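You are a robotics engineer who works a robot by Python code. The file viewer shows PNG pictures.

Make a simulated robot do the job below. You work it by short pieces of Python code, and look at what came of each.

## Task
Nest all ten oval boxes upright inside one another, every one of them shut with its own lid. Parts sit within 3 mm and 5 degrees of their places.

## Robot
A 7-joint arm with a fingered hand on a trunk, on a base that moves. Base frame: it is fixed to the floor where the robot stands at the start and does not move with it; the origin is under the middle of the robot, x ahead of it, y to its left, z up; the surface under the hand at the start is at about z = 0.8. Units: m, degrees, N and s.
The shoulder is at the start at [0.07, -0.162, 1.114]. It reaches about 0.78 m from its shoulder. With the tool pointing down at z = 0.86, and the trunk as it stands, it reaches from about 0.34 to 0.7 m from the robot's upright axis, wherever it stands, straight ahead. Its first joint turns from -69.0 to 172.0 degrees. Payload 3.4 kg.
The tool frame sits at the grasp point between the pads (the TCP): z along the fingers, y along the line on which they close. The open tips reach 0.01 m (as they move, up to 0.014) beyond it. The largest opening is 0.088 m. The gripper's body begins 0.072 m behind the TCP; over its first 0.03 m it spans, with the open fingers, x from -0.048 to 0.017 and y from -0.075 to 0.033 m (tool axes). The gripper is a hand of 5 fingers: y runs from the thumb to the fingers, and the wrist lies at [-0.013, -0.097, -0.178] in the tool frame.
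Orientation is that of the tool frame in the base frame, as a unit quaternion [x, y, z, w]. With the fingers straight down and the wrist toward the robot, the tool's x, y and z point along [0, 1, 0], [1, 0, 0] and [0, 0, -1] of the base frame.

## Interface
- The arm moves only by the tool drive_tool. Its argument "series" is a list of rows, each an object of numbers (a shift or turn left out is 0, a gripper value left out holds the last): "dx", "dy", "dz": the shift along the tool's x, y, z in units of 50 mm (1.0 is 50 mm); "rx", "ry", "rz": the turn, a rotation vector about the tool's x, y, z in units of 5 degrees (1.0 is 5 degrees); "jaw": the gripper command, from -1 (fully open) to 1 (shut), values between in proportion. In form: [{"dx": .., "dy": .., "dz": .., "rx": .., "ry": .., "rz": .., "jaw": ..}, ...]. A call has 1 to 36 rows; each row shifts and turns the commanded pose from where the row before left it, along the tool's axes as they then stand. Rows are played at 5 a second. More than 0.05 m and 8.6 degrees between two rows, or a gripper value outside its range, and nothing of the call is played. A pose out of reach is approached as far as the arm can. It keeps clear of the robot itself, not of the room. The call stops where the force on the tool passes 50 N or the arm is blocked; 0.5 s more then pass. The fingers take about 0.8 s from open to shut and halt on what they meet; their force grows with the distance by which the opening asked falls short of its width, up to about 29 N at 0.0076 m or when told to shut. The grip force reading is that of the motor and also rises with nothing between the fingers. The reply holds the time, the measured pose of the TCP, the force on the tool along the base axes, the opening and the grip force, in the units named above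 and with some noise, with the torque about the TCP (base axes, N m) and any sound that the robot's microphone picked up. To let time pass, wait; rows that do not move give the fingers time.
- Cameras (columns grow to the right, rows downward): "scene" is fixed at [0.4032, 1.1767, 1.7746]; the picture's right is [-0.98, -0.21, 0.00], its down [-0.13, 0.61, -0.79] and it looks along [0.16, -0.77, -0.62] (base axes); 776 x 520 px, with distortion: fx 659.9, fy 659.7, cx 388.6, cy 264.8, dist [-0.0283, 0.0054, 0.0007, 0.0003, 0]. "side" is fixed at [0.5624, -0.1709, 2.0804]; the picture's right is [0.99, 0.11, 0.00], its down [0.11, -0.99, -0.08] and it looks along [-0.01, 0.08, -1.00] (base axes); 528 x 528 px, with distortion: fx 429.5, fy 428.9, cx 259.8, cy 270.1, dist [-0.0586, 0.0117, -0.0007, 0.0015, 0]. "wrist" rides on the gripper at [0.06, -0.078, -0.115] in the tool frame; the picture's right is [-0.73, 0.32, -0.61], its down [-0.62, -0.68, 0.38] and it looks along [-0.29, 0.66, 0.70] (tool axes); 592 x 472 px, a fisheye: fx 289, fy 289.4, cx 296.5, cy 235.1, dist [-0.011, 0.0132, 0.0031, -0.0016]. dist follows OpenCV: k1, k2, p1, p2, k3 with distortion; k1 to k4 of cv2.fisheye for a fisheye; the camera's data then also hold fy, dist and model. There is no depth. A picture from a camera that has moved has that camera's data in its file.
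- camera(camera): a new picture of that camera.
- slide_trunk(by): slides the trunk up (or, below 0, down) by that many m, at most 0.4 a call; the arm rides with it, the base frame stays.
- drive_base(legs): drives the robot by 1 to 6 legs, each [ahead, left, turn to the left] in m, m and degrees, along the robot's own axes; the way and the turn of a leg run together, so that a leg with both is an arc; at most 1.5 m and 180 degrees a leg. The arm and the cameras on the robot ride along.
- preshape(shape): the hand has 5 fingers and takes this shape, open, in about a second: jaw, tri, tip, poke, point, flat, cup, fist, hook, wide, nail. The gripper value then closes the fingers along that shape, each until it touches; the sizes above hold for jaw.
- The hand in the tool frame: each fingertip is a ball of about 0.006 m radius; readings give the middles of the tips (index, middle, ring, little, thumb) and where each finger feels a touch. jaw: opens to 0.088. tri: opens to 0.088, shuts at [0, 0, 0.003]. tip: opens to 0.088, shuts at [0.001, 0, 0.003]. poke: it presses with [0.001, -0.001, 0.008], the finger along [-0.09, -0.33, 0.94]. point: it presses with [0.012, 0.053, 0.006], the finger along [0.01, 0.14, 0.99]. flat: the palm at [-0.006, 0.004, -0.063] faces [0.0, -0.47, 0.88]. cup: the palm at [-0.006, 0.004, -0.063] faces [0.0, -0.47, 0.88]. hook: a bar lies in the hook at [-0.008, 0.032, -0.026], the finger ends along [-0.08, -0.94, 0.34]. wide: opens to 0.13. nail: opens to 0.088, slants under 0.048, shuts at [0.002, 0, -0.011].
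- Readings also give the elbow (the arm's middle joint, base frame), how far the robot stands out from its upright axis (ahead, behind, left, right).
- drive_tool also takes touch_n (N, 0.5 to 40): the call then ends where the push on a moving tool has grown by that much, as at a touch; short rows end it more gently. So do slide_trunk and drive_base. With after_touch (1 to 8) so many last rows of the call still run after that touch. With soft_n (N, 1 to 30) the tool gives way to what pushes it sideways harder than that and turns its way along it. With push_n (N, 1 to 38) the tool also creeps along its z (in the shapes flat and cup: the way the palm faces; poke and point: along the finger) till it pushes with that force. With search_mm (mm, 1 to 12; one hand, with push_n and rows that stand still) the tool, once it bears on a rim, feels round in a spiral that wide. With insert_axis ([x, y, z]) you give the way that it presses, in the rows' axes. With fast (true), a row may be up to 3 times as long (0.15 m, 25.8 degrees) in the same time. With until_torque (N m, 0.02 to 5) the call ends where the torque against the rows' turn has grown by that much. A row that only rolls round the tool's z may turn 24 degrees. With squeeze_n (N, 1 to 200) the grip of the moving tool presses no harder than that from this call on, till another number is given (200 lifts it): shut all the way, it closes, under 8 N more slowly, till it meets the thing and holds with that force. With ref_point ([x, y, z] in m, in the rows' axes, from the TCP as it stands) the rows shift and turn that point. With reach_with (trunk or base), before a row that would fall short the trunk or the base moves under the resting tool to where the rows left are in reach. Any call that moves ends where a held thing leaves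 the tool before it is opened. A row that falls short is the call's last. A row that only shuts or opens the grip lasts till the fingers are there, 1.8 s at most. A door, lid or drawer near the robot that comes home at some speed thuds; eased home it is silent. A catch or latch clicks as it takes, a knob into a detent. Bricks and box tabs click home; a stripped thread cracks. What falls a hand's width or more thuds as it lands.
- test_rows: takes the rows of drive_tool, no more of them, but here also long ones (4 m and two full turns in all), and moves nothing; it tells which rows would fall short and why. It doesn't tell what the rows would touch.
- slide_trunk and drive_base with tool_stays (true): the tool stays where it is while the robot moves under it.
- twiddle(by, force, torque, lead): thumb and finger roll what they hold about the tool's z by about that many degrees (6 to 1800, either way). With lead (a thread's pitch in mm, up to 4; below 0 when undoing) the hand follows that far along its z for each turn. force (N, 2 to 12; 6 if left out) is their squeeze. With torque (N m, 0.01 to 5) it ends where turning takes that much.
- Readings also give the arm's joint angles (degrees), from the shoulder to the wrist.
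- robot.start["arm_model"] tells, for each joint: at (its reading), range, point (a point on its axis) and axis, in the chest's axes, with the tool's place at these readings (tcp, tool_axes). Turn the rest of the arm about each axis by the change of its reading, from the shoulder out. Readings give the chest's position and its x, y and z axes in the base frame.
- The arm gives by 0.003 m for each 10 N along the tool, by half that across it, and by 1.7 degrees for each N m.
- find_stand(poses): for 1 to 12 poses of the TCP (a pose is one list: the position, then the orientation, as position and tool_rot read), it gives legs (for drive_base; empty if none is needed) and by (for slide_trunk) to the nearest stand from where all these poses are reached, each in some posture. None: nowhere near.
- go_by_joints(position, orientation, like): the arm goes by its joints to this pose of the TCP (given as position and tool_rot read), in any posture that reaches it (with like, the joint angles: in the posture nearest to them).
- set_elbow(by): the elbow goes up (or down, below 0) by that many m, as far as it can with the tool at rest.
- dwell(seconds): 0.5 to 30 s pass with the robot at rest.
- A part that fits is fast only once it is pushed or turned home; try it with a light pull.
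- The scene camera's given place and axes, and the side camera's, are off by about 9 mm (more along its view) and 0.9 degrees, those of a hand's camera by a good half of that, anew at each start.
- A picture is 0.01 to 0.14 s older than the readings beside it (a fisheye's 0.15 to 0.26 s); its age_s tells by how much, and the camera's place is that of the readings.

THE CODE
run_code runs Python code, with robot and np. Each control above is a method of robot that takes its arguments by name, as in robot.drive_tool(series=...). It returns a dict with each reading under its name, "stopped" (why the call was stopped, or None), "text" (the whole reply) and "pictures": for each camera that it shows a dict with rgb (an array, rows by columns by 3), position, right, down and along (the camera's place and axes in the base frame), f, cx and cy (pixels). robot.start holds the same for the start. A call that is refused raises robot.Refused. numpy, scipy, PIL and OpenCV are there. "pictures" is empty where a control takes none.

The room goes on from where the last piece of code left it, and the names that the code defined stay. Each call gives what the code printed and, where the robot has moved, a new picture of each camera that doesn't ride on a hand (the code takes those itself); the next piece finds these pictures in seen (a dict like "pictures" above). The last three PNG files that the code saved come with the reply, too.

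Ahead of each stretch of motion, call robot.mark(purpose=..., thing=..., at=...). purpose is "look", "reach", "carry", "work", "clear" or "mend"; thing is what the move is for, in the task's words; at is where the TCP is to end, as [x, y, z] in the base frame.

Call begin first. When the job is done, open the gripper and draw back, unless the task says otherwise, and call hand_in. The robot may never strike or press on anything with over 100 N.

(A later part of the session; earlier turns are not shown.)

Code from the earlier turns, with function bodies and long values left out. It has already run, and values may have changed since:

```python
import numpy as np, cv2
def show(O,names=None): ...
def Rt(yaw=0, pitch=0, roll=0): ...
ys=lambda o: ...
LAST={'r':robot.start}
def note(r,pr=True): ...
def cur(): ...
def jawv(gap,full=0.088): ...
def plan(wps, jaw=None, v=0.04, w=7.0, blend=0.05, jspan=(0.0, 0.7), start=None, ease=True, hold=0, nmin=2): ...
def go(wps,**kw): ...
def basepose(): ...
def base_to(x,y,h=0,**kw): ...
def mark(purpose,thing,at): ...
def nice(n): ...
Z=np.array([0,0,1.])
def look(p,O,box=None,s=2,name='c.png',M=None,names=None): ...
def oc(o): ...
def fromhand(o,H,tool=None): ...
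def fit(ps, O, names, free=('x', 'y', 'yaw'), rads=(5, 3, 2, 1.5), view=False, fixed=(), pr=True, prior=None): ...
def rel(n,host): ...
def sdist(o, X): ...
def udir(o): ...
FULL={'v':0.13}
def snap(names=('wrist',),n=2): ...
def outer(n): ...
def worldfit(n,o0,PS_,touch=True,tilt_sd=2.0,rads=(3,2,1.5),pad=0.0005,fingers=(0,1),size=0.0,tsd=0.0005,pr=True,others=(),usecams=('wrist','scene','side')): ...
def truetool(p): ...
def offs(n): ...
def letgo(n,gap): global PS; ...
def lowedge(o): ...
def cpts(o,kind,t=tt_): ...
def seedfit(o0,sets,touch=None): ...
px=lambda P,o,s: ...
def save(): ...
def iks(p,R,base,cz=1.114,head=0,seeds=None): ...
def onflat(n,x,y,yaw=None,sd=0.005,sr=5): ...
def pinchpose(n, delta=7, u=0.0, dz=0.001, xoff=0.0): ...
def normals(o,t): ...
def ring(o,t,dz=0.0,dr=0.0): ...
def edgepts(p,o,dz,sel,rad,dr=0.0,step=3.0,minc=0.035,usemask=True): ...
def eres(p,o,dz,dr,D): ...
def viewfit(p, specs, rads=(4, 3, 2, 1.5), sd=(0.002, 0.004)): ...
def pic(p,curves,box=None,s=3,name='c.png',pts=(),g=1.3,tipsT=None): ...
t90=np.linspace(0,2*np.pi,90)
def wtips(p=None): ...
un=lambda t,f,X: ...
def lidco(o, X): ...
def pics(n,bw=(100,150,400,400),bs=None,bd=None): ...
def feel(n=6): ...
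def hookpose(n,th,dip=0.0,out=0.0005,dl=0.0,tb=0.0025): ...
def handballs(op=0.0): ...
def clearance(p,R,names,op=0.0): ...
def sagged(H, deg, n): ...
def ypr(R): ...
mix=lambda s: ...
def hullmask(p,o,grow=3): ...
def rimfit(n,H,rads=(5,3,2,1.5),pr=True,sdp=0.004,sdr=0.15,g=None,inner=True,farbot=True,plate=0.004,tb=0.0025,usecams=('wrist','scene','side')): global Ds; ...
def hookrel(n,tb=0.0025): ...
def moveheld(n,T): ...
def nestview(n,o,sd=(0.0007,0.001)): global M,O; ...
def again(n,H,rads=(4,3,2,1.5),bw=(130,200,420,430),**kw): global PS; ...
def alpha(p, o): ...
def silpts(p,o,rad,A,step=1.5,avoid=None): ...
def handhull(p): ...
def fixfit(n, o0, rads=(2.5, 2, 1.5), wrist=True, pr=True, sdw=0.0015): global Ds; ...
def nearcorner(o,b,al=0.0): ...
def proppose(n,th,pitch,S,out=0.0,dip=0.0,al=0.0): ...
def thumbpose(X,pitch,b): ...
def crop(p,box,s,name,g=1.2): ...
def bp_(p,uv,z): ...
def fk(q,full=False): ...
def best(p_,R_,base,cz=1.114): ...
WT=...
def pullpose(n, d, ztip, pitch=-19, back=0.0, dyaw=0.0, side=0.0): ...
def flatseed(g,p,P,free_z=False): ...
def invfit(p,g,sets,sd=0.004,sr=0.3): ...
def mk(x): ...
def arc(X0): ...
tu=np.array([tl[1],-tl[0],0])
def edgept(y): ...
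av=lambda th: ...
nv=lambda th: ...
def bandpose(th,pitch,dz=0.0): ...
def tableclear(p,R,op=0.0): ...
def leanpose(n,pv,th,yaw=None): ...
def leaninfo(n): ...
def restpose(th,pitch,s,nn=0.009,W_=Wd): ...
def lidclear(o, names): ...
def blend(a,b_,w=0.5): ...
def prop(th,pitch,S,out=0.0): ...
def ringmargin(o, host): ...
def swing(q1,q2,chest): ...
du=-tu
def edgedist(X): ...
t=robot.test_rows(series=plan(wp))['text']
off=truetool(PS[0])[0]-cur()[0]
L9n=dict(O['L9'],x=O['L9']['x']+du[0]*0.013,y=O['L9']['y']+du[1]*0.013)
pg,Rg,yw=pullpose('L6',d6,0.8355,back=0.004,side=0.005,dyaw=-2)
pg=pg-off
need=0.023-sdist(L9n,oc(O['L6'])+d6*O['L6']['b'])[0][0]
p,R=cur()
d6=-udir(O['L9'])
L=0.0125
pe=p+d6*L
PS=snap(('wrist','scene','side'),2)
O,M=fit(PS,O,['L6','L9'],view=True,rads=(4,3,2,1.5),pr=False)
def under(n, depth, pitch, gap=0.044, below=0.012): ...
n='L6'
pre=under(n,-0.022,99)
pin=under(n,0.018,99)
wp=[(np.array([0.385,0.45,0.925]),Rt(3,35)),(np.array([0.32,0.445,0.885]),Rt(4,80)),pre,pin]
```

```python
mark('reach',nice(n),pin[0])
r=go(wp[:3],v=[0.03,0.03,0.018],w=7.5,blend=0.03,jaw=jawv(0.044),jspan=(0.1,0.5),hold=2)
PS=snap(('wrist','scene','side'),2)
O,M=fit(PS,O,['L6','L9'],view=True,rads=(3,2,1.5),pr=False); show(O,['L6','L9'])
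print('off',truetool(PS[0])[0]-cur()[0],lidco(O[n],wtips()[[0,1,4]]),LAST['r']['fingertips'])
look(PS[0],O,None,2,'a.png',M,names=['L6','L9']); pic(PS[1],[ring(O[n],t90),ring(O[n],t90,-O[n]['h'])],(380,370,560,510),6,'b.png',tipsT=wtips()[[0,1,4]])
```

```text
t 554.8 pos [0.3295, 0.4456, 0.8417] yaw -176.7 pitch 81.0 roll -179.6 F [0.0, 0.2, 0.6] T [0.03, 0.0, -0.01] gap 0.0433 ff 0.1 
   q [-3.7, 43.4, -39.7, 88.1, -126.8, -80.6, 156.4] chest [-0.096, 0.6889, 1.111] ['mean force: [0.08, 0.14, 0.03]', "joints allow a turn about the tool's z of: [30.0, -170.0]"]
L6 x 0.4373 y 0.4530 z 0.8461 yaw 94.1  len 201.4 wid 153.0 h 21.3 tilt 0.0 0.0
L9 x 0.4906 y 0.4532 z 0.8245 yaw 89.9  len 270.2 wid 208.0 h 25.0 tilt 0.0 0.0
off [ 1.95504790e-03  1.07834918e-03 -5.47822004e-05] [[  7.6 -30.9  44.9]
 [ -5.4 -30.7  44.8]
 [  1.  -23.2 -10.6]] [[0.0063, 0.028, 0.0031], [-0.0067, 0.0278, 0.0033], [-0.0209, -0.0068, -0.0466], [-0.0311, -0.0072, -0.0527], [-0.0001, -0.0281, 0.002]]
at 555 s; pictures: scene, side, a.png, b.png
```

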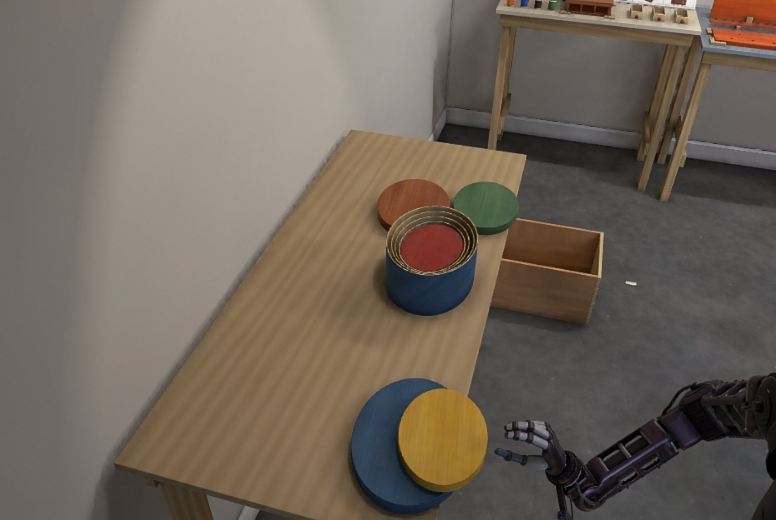

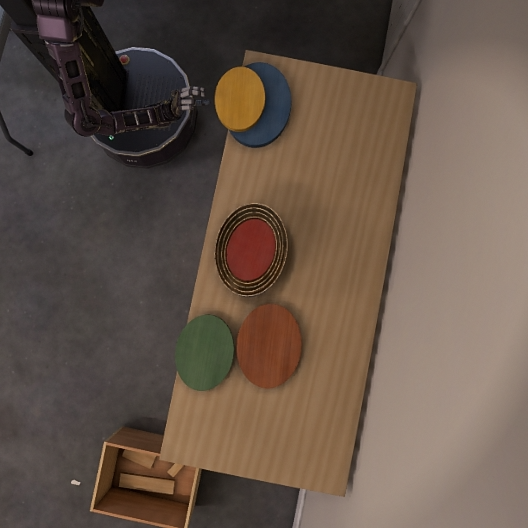

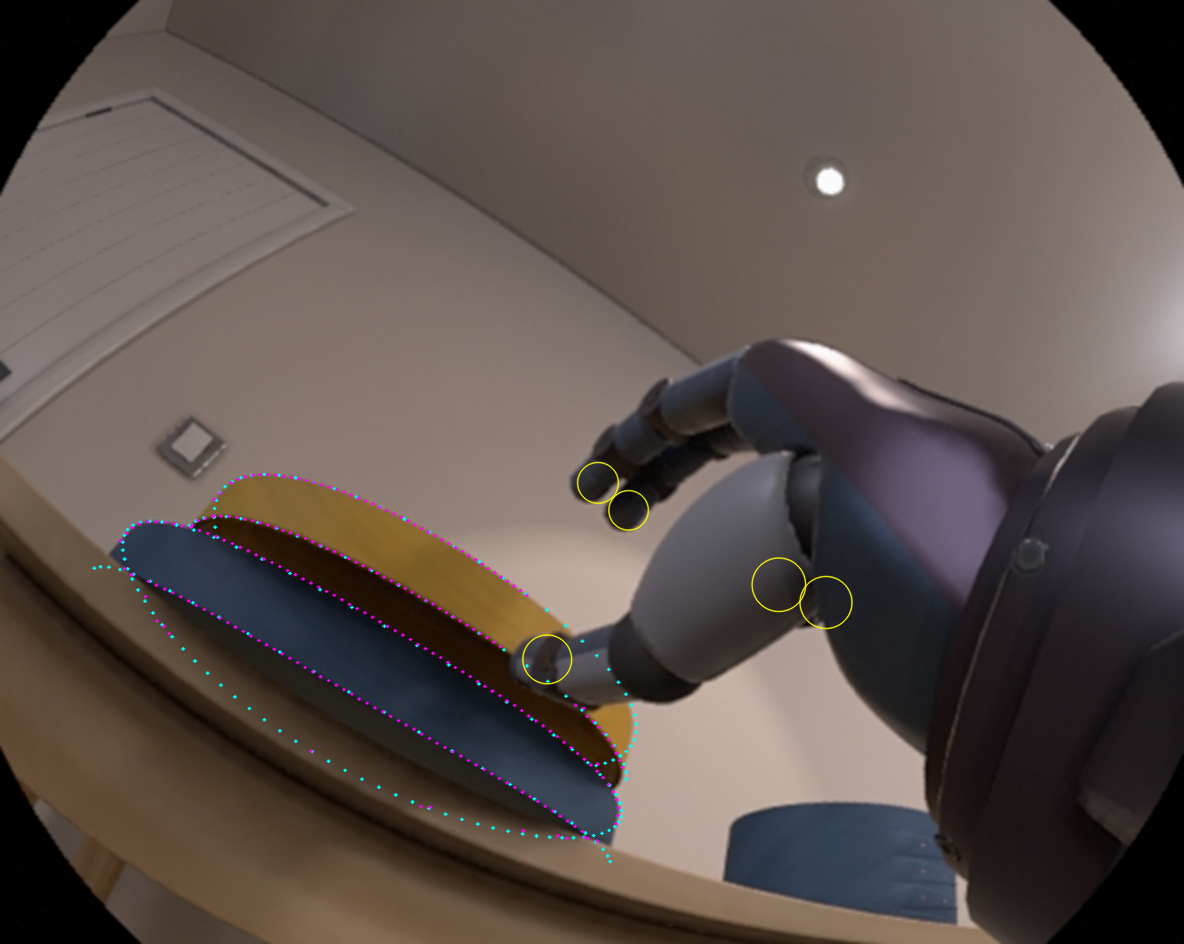

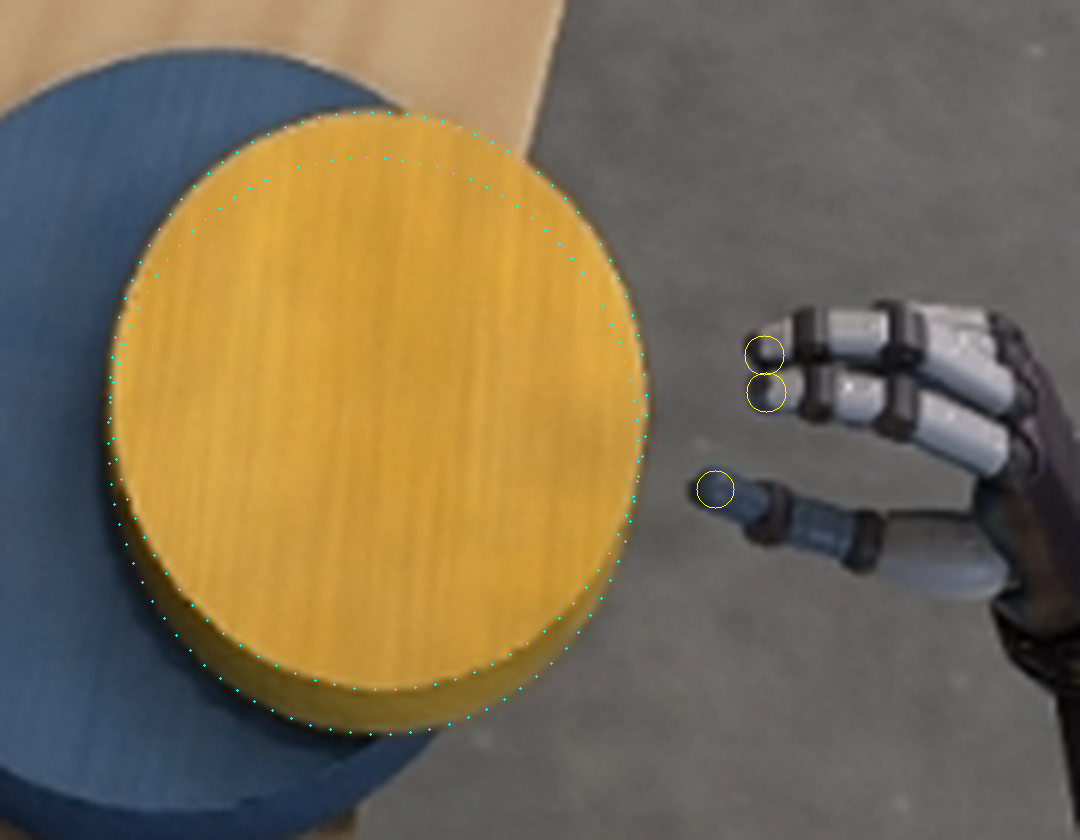

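```python
off=truetool(PS[0])[0]-cur()[0]; o=O[n]; udl=udir(o); R1=Rt(ys(o),97)
X=oc(o)-udl*(o['b']-0.0175)-(o['h']+0.0112)*Z; pin=X-R1@np.array([0,-0.0281,0.002])-off
W=[(pin+udl*0.003+Z*0.02,R1),(pin+udl*0.012+Z*0.046,R1)]
t=robot.test_rows(series=plan([(pin,R1)]+W,v=0.008))['text']; print(t[:300])
if t.startswith('every row is in reach'):
    mark('reach',nice(n),pin)
    r=go([(pin,R1)],v=0.008,w=1.5)
    r=go([(pin+Z*0.001,R1)],jaw=jawv(0.014),jspan=(0,1),nmin=4)
    r=go([(pin+Z*0.001,R1)],jaw=1,jspan=(0,0.01),squeeze_n=11,hold=2); feel(1)
    mark('carry',nice(n),[0.49,0,0.98])
    r=go(W,v=0.006,blend=0.01,hold=2); feel(1)
    PS=snap(('wrist','scene','side'),2)
    pv=oc(o)+udl*o['b']-o['h']*Z
    H_=fixfit(n,leanpose(n,pv,19,np.degrees(o['yaw'])),rads=(5,4,3,2,1.5),wrist=False); lo=leaninfo(n); pics(n,bw=(40,140,400,440)); print(lidco(O[n],wtips()[[0,1,4]]))
```

```text
every row is in reach
fingertips at the last pose, as now bent (base frame): [[0.382, 0.456, 0.916], [0.383, 0.442, 0.916], [0.34, 0.424, 0.876], [0.335, 0.414, 0.875], [0.39, 0.449, 0.86]]
t 556.6 pos [0.3702, 0.4481, 0.8427] yaw -176.6 pitch 82.8 roll -179.4 F [1.3, 0.6, 0.0] T [-0.02, 0.01, -0.03] gap 0.0433 ff 0.1 
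   q [-0.3, 38.6, -33.7, 83.9, -130.4, -72.0, 161.1] chest [-0.0976, 0.6883, 1.1099] ["joints allow a turn about the tool's z of: [30.0, -170.0]"]
t 558.7 pos [0.3717, 0.4476, 0.8408] yaw -177.1 pitch 82.9 roll -178.9 F [-0.6, 0.6, -0.7] T [-0.03, 0.02, -0.01] gap 0.0154 ff 0.2 
   q [-0.1, 38.5, -33.8, 83.5, -130.5, -72.1, 161.3] chest [-0.0975, 0.6883, 1.1099] ["joints allow a turn about the tool's z of: [30.0, -170.0]"]
t 560.6 pos [0.3716, 0.4459, 0.8427] yaw -173.1 pitch 82.7 roll 177.0 F [-1.2, 0.2, 1.1] T [0.07, -0.13, 0.0] gap 0.0111 ff 11.3 
   q [-0.1, 38.5, -33.7, 83.6, -130.2, -72.3, 161.6] chest [-0.0978, 0.6883, 1.1099] ['mean force: [-0.07, -0.09, 0.96]', 'touch: [[0.0078, 0.0073, 0.0013], [-0.0072, 0.0073, 0.0033], -, -, [-0.0001, -0.0121, -0.014]]', "joints allow a turn about the tool's z of: [30.0, -170.0]"]
index tip [7.8 9.8 2.8] contact [7.8 7.3 1.3] normal toward tip side -31 deg
middle tip [-6.7 10.6  3.1] contact [-7.2  7.3  3.3] normal toward tip side 3 deg
thumb tip [ 0.3 -9.1  1.4] contact [ -0.1 -12.1 -14. ] normal toward tip side -79 deg
t 562.9 pos [0.3837, 0.4476, 0.8865] yaw -176.2 pitch 83.4 roll -179.2 F [0.8, -0.6, -0.5] T [0.02, 0.0, 0.05] gap 0.0081 ff 10.9 
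   q [-0.4, 42.4, -31.2, 94.0, -125.5, -64.6, 156.5] chest [-0.0975, 0.6883, 1.1099] ['mean force: [0.0, -0.04, -0.09]', 'touch: [[0.0071, 0.0041, 0.0008], [-0.0071, 0.0031, -0.0001], -, -, [0.0, -0.0025, 0.0032]]', "joints allow a turn about the tool's z of: [200.0, -170.0]"]
index tip [6.7 6.4 2.2] contact [7.1 4.1 0.8] normal toward tip side -31 deg
middle tip [-6.5  7.7  1.5] contact [-7.1  3.1 -0.1] normal toward tip side -19 deg
thumb tip [-0.2 -6.3  1.2] contact [ 0.  -2.5  3.2] normal toward tip side 28 deg
sc/-0:65(0.02) sc/-21:59(0.08) si/-0:57(0.05) si/-21:33(0.09) wrist shift [0. 0. 0.]
L6: tilt far 19.2, side 1.8; yaw to box 11.0; far inner corner: out -152.3, up -68.9, along 465.2; centre along 451.5
L6 tilt 19.2 side 0.9; foot u 90.9 l 214.0 z 24.5; near inner corner u -51.3 z 74.3, in tool [  0.6 -11.3 -20.2]
[[ 7.1 14.  25.4]
 [-6.  13.5 26.8]
 [-0.2 14.8 13.8]]
at 563 s; pictures: scene, side, c.png, b.png, a.png
```

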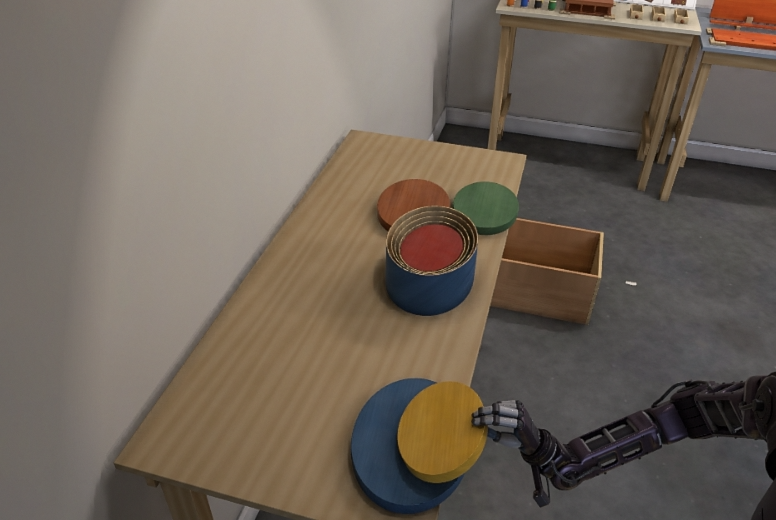

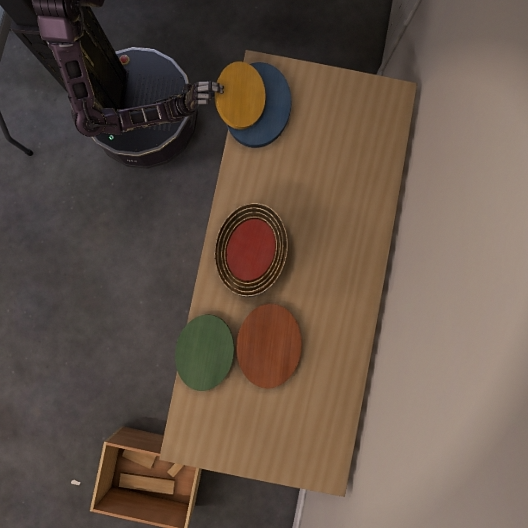

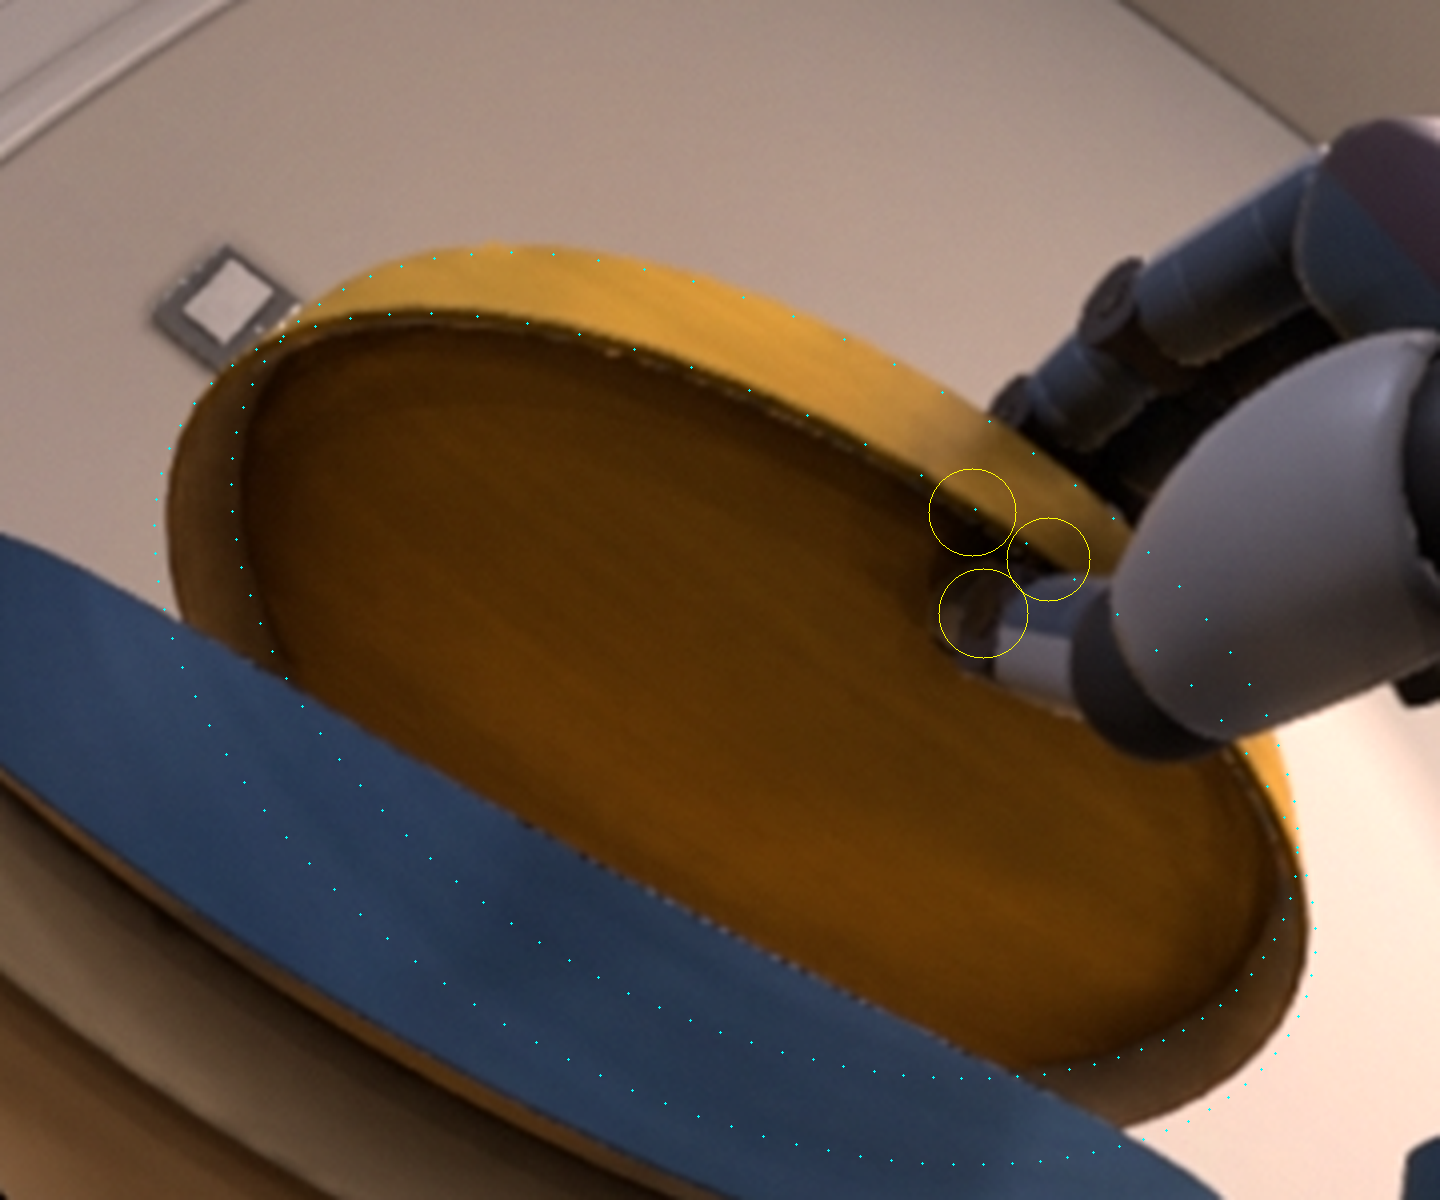

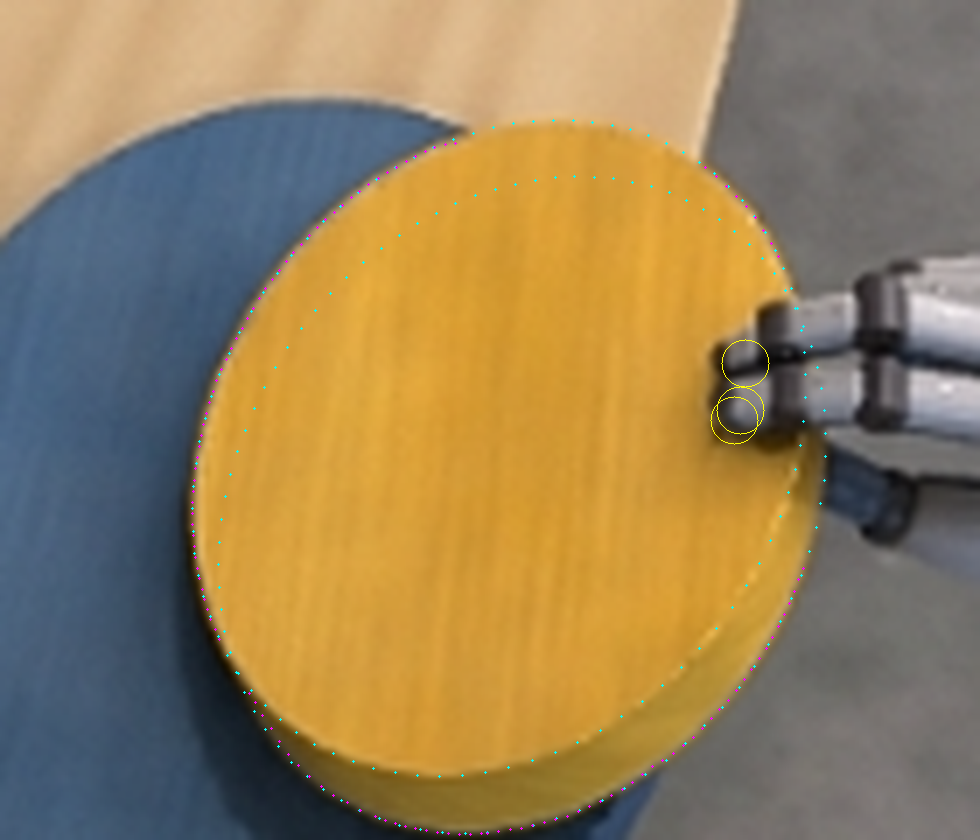

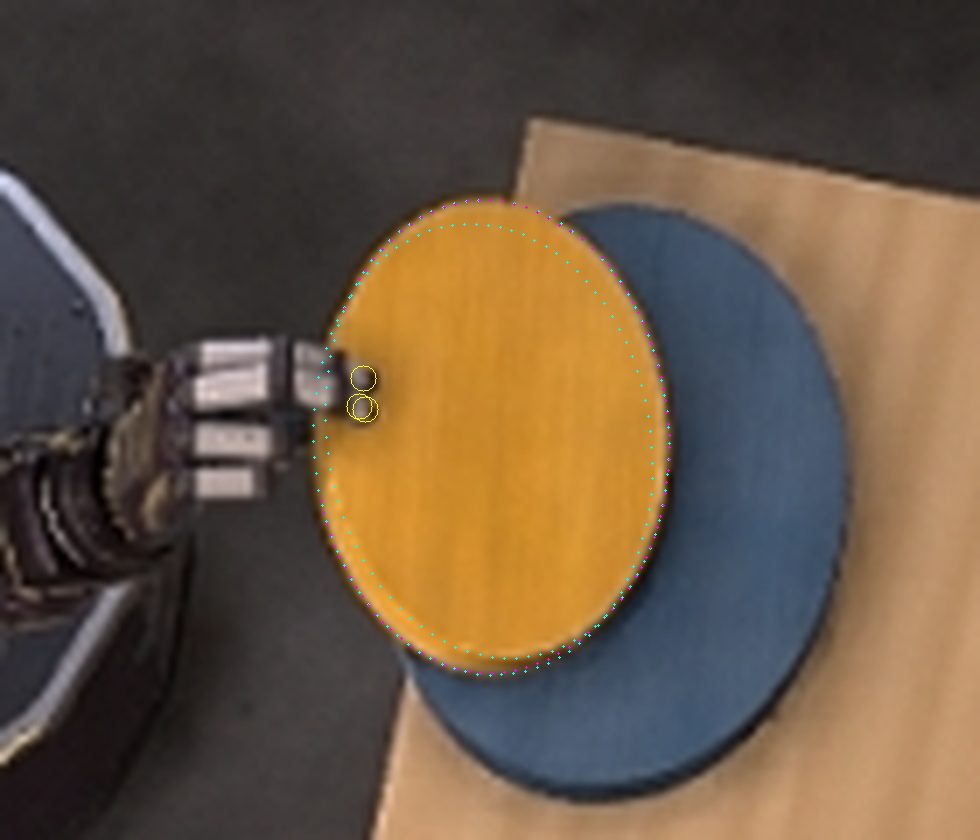

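```python
p,R=cur(); HL6=H_; b=O['B6']; ud=udir(b); nest=['B6']+outer(n)
T_=hookpose(n,28,dip=-0.002,out=-0.0006); pT,RT=moveheld(n,T_); print(pT,ypr(RT),clearance(pT,RT,nest),lidclear(T_,nest[:3]))
pa=np.array([pT[0]-0.003,0.447,1.025])
wp=[(p+[0.012,0,0.035],R),(pa,RT)]
t=robot.test_rows(series=plan(wp+[(pa-Z*0.05,RT),(pa-Z*0.09,Rt(-7,45))]))['text']; print(t[:300])
if t.startswith('every row is in reach'):
    mark('carry',nice(n),pT)
    r=go(wp,v=[0.009,0.018],w=2.5,blend=0.025,hold=2,squeeze_n=12); feel(1)
    PS=snap(('wrist','scene','side'),2)
    g=fromhand(O[n],HL6,truetool(PS[0])); H_=fixfit(n,g,rads=(5,4,3,2,1.5),wrist=False); lo=leaninfo(n); pics(n,bw=(40,140,400,440)); print(lidco(O[n],wtips()[[0,1,4]]),lo)
```

```text
[ 0.48713844 -0.00980997  0.97529905] tool z: heading -6, dip 2; x-axis rise -2 (0.0195, 'B9', [-0.008, -0.046, -0.091]) {'B6': np.float64(1.8), 'B7': np.float64(2.0), 'B8': np.float64(6.4)}
every row is in reach
fingertips at the last pose, as now bent (base frame): [[0.491, 0.455, 0.94], [0.489, 0.441, 0.94], [0.44, 0.433, 0.973], [0.435, 0.423, 0.974], [0.48, 0.449, 0.931]]
t 566.3 pos [0.4839, 0.4479, 1.0263] yaw 33.7 pitch 87.2 roll -39.5 F [0.0, 0.4, -0.9] T [0.01, 0.05, 0.01] gap 0.0077 ff 11.9 
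   q [13.8, 30.6, -12.3, 108.9, -88.0, -25.6, 108.2] chest [-0.0975, 0.6894, 1.111] ['mean force: [0.43, -0.44, -0.55]', 'touch: [[0.0074, 0.0022, 0.0005], [-0.0076, 0.0028, -0.0002], -, -, [-0.0006, -0.0029, 0.0032]]', "joints allow a turn about the tool's z of: [100.0, -220.0]"]
index tip [6.7 6.4 2.2] contact [7.4 2.2 0.5] normal toward tip side -22 deg
middle tip [-7.9  7.2  2.5] contact [-7.6  2.8 -0.2] normal toward tip side -32 deg
thumb tip [-0.3 -5.6  1.2] contact [-0.6 -2.9  3.2] normal toward tip side 37 deg
sc/-0:79(0.05) sc/-21:48(0.04) si/-0:51(0.07) si/-21:35(0.08) wrist shift [0. 0. 0.]
L6: tilt far 30.2, side 2.2; yaw to box -0.9; far inner corner: out -63.5, up 47.9, along 448.8; centre along 450.7
L6 tilt 30.2 side 0.9; foot u 177.6 l 218.2 z 140.7; near inner corner u 47.2 z 216.8, in tool [  0.5  -9.5 -20.8]
[[ 6.7 12.3 24.8]
 [-7.9 12.9 25.7]
 [-0.2 11.4 13.7]] [0.59459883 0.44345917 0.94044634]
at 566 s; pictures: scene, side, c.png, b.png, a.png
```

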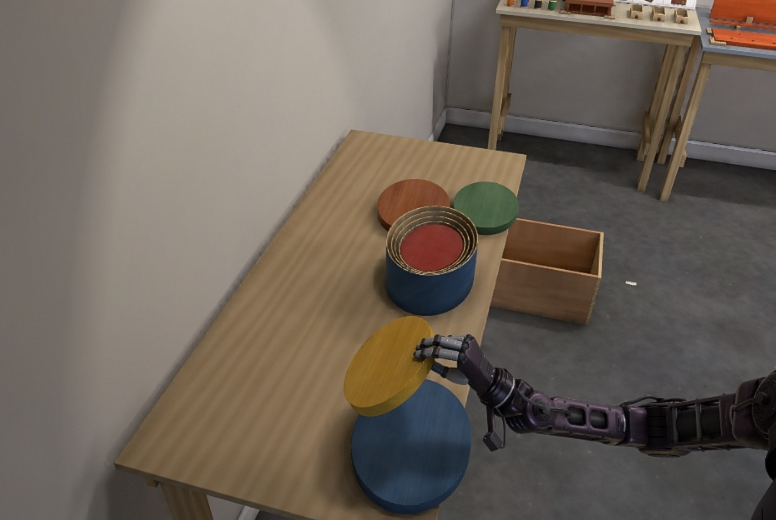

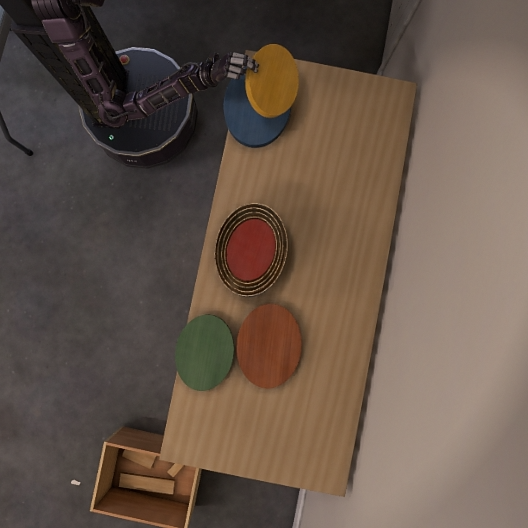

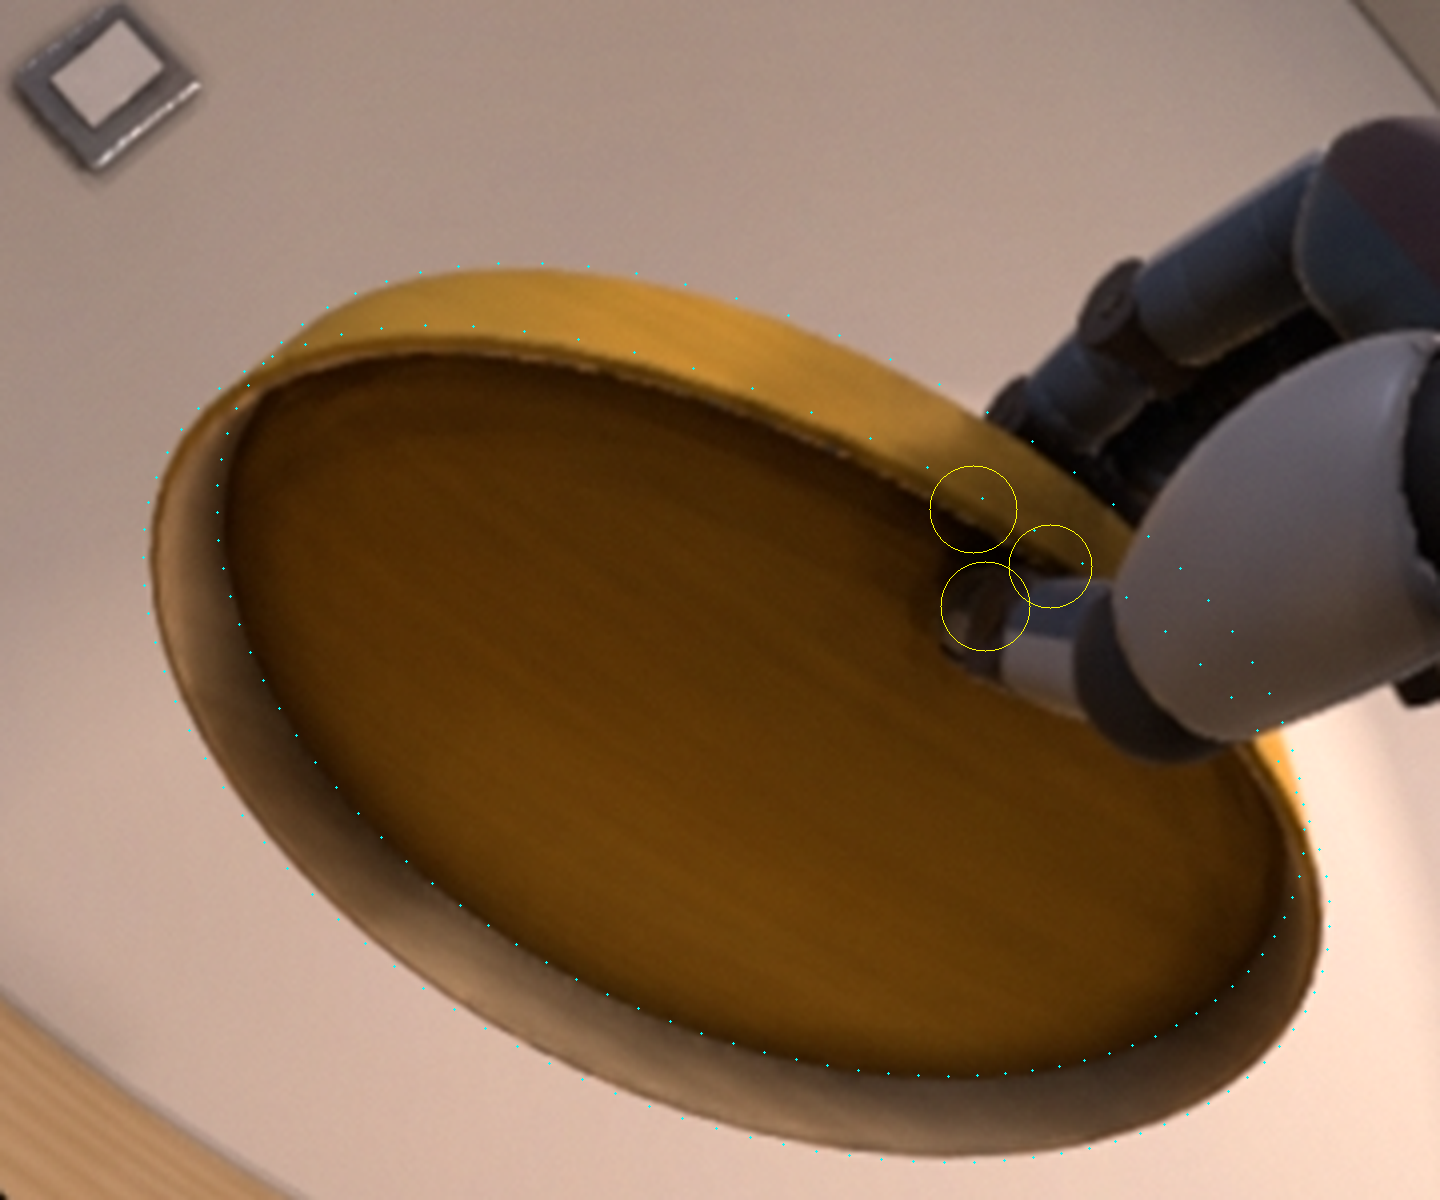

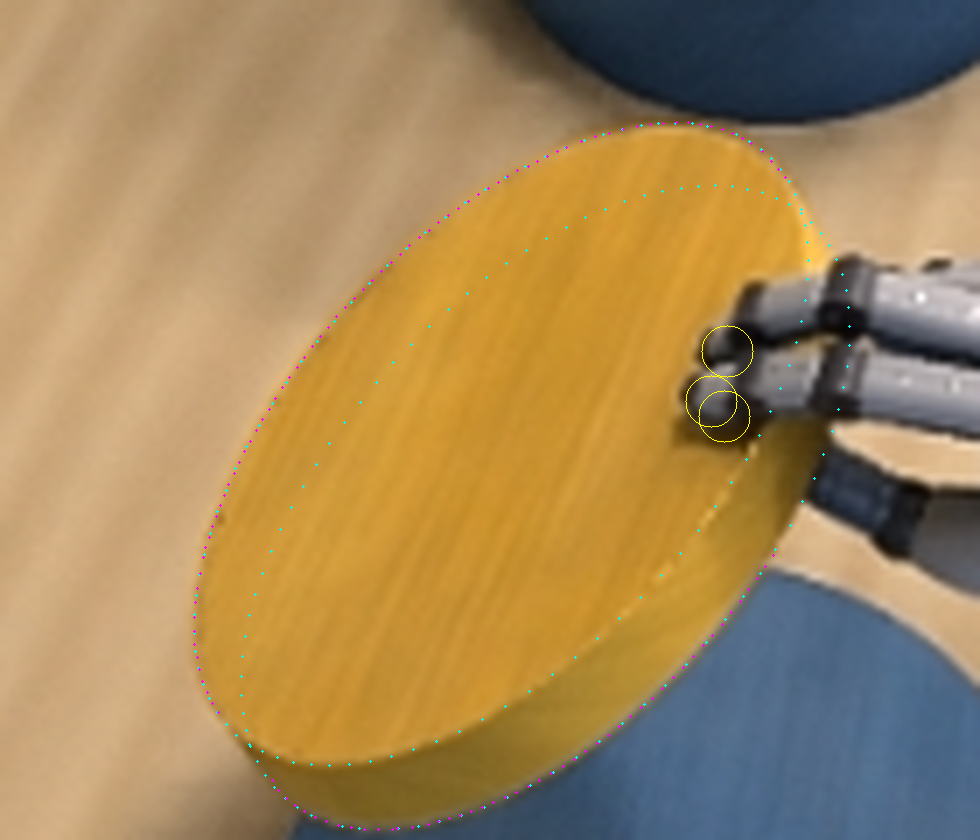

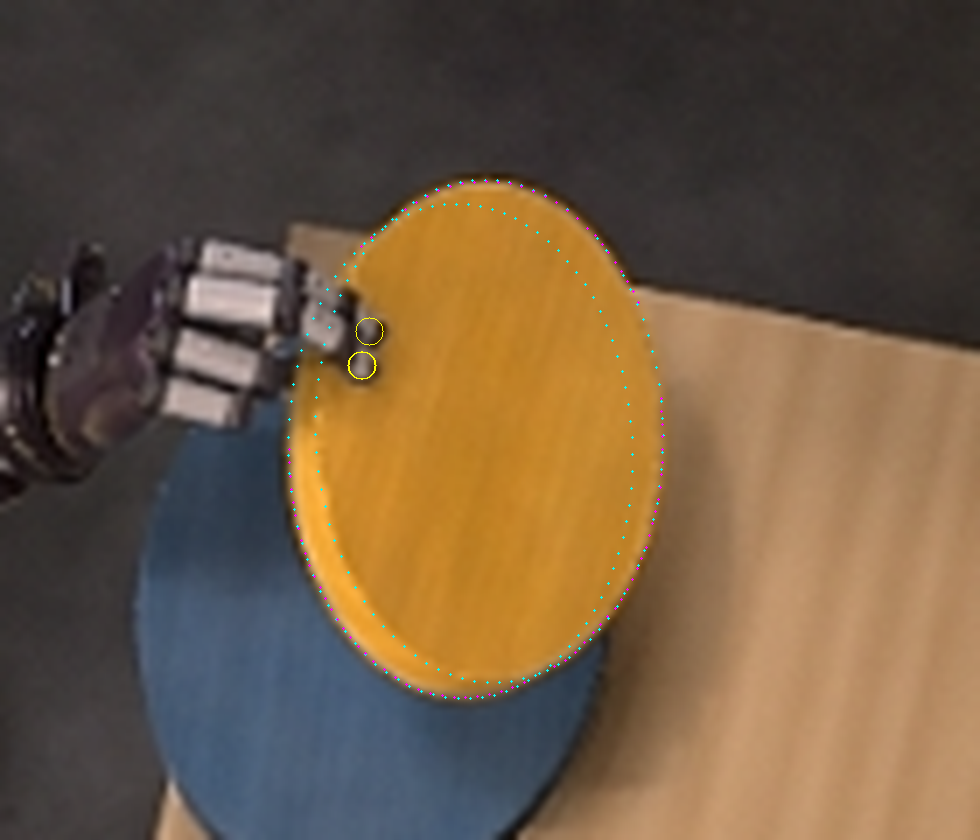

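```python
HL6=H_; Wref=PS[0]; bp,_=basepose(); p,R=cur()
T_=hookpose(n,26,dip=-0.002,out=-0.0006); pT,RT=moveheld(n,T_); print(pT,ypr(RT),clearance(pT,RT,nest),lidclear(T_,nest[:3]))
base_to(bp[0]+pT[0]-0.002-p[0],bp[1]+pT[1]-p[1]); feel(1)
r=go([(pT-ud*0.003+Z*0.016,RT)],v=0.009,w=2,hold=2)
PS=snap(('wrist','scene','side'),3)
g=fromhand(O[n],HL6,truetool(PS[0])); O[n]=g; hookrel(n)
H_=fixfit(n,g,rads=(2,1.5,1.2),wrist=False); o3=dict(O[n]); H_=fixfit(n,g,rads=(2,1.5,1.2),wrist=True); o2=dict(O[n]); pics(n,bw=(40,140,400,440))
```

```text
[ 0.48346863 -0.00858733  0.97254638] tool z: heading -6, dip -2; x-axis rise 1 (0.0147, 'B9', [-0.006, -0.041, -0.086]) {'B6': np.float64(1.8), 'B7': np.float64(2.2), 'B8': np.float64(6.9)}
t 569.5 pos [0.482, -0.0077, 1.025] yaw 33.6 pitch 87.2 roll -39.6 F [-0.2, -0.5, -1.0] T [0.0, 0.0, -0.01] gap 0.0077 ff 12.3 
   q [13.7, 30.5, -12.4, 109.0, -88.0, -25.7, 108.1] chest [-0.0986, 0.2326, 1.1098] ['touch: [[0.0075, 0.0034, 0.0005], [-0.0078, 0.0034, -0.0001], -, -, [-0.0005, -0.0035, 0.0032]]']
index tip [6.8 6.3 2.4] contact [7.5 3.4 0.5] normal toward tip side -33 deg
middle tip [-7.9  7.2  2.5] contact [-7.8  3.4 -0.1] normal toward tip side -34 deg
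thumb tip [-0.3 -5.6  1.2] contact [-0.5 -3.5  3.2] normal toward tip side 44 deg
t 572.0 pos [0.4788, -0.0077, 0.9891] yaw -164.3 pitch 88.0 roll 158.8 F [-0.2, 0.3, -0.3] T [-0.03, 0.02, 0.01] gap 0.0072 ff 12.2 
   q [13.2, 32.6, -19.4, 101.0, -106.7, -37.4, 130.4] chest [-0.0986, 0.2327, 1.1098] ['mean force: [0.23, -0.21, -0.36]', 'touch: [[0.0071, 0.0034, 0.0004], [-0.0072, 0.003, 0.0004], -, -, [-0.001, -0.0034, 0.0026]]', "joints allow a turn about the tool's z of: [110.0, -190.0]"]
L6: tilt far 26.2, side 0.0; yaw to box -0.0; far inner corner: out -6.1, up 20.1, along -0.4; centre along -0.4
sc/-0:51(0.08) sc/-21:36(0.07) si/-0:56(0.19) si/-21:37(0.16) wrist shift [0. 0. 0.]
L6: tilt far 25.5, side 1.1; yaw to box -0.4; far inner corner: out -5.0, up 18.9, along -1.6; centre along -0.7
sc/-0:51(0.08) sc/-21:36(0.08) si/-0:57(0.20) si/-21:37(0.18) wr/0:48(0.10) wr/-21:69(0.12) wr/-4:45(0.20) wrist shift [1.6 0.1 3.2]
L6: tilt far 25.2, side 1.1; yaw to box -0.5; far inner corner: out -4.8, up 19.2, along -1.7; centre along -0.8
at 572 s; pictures: scene, side, c.png, b.png, a.png
```

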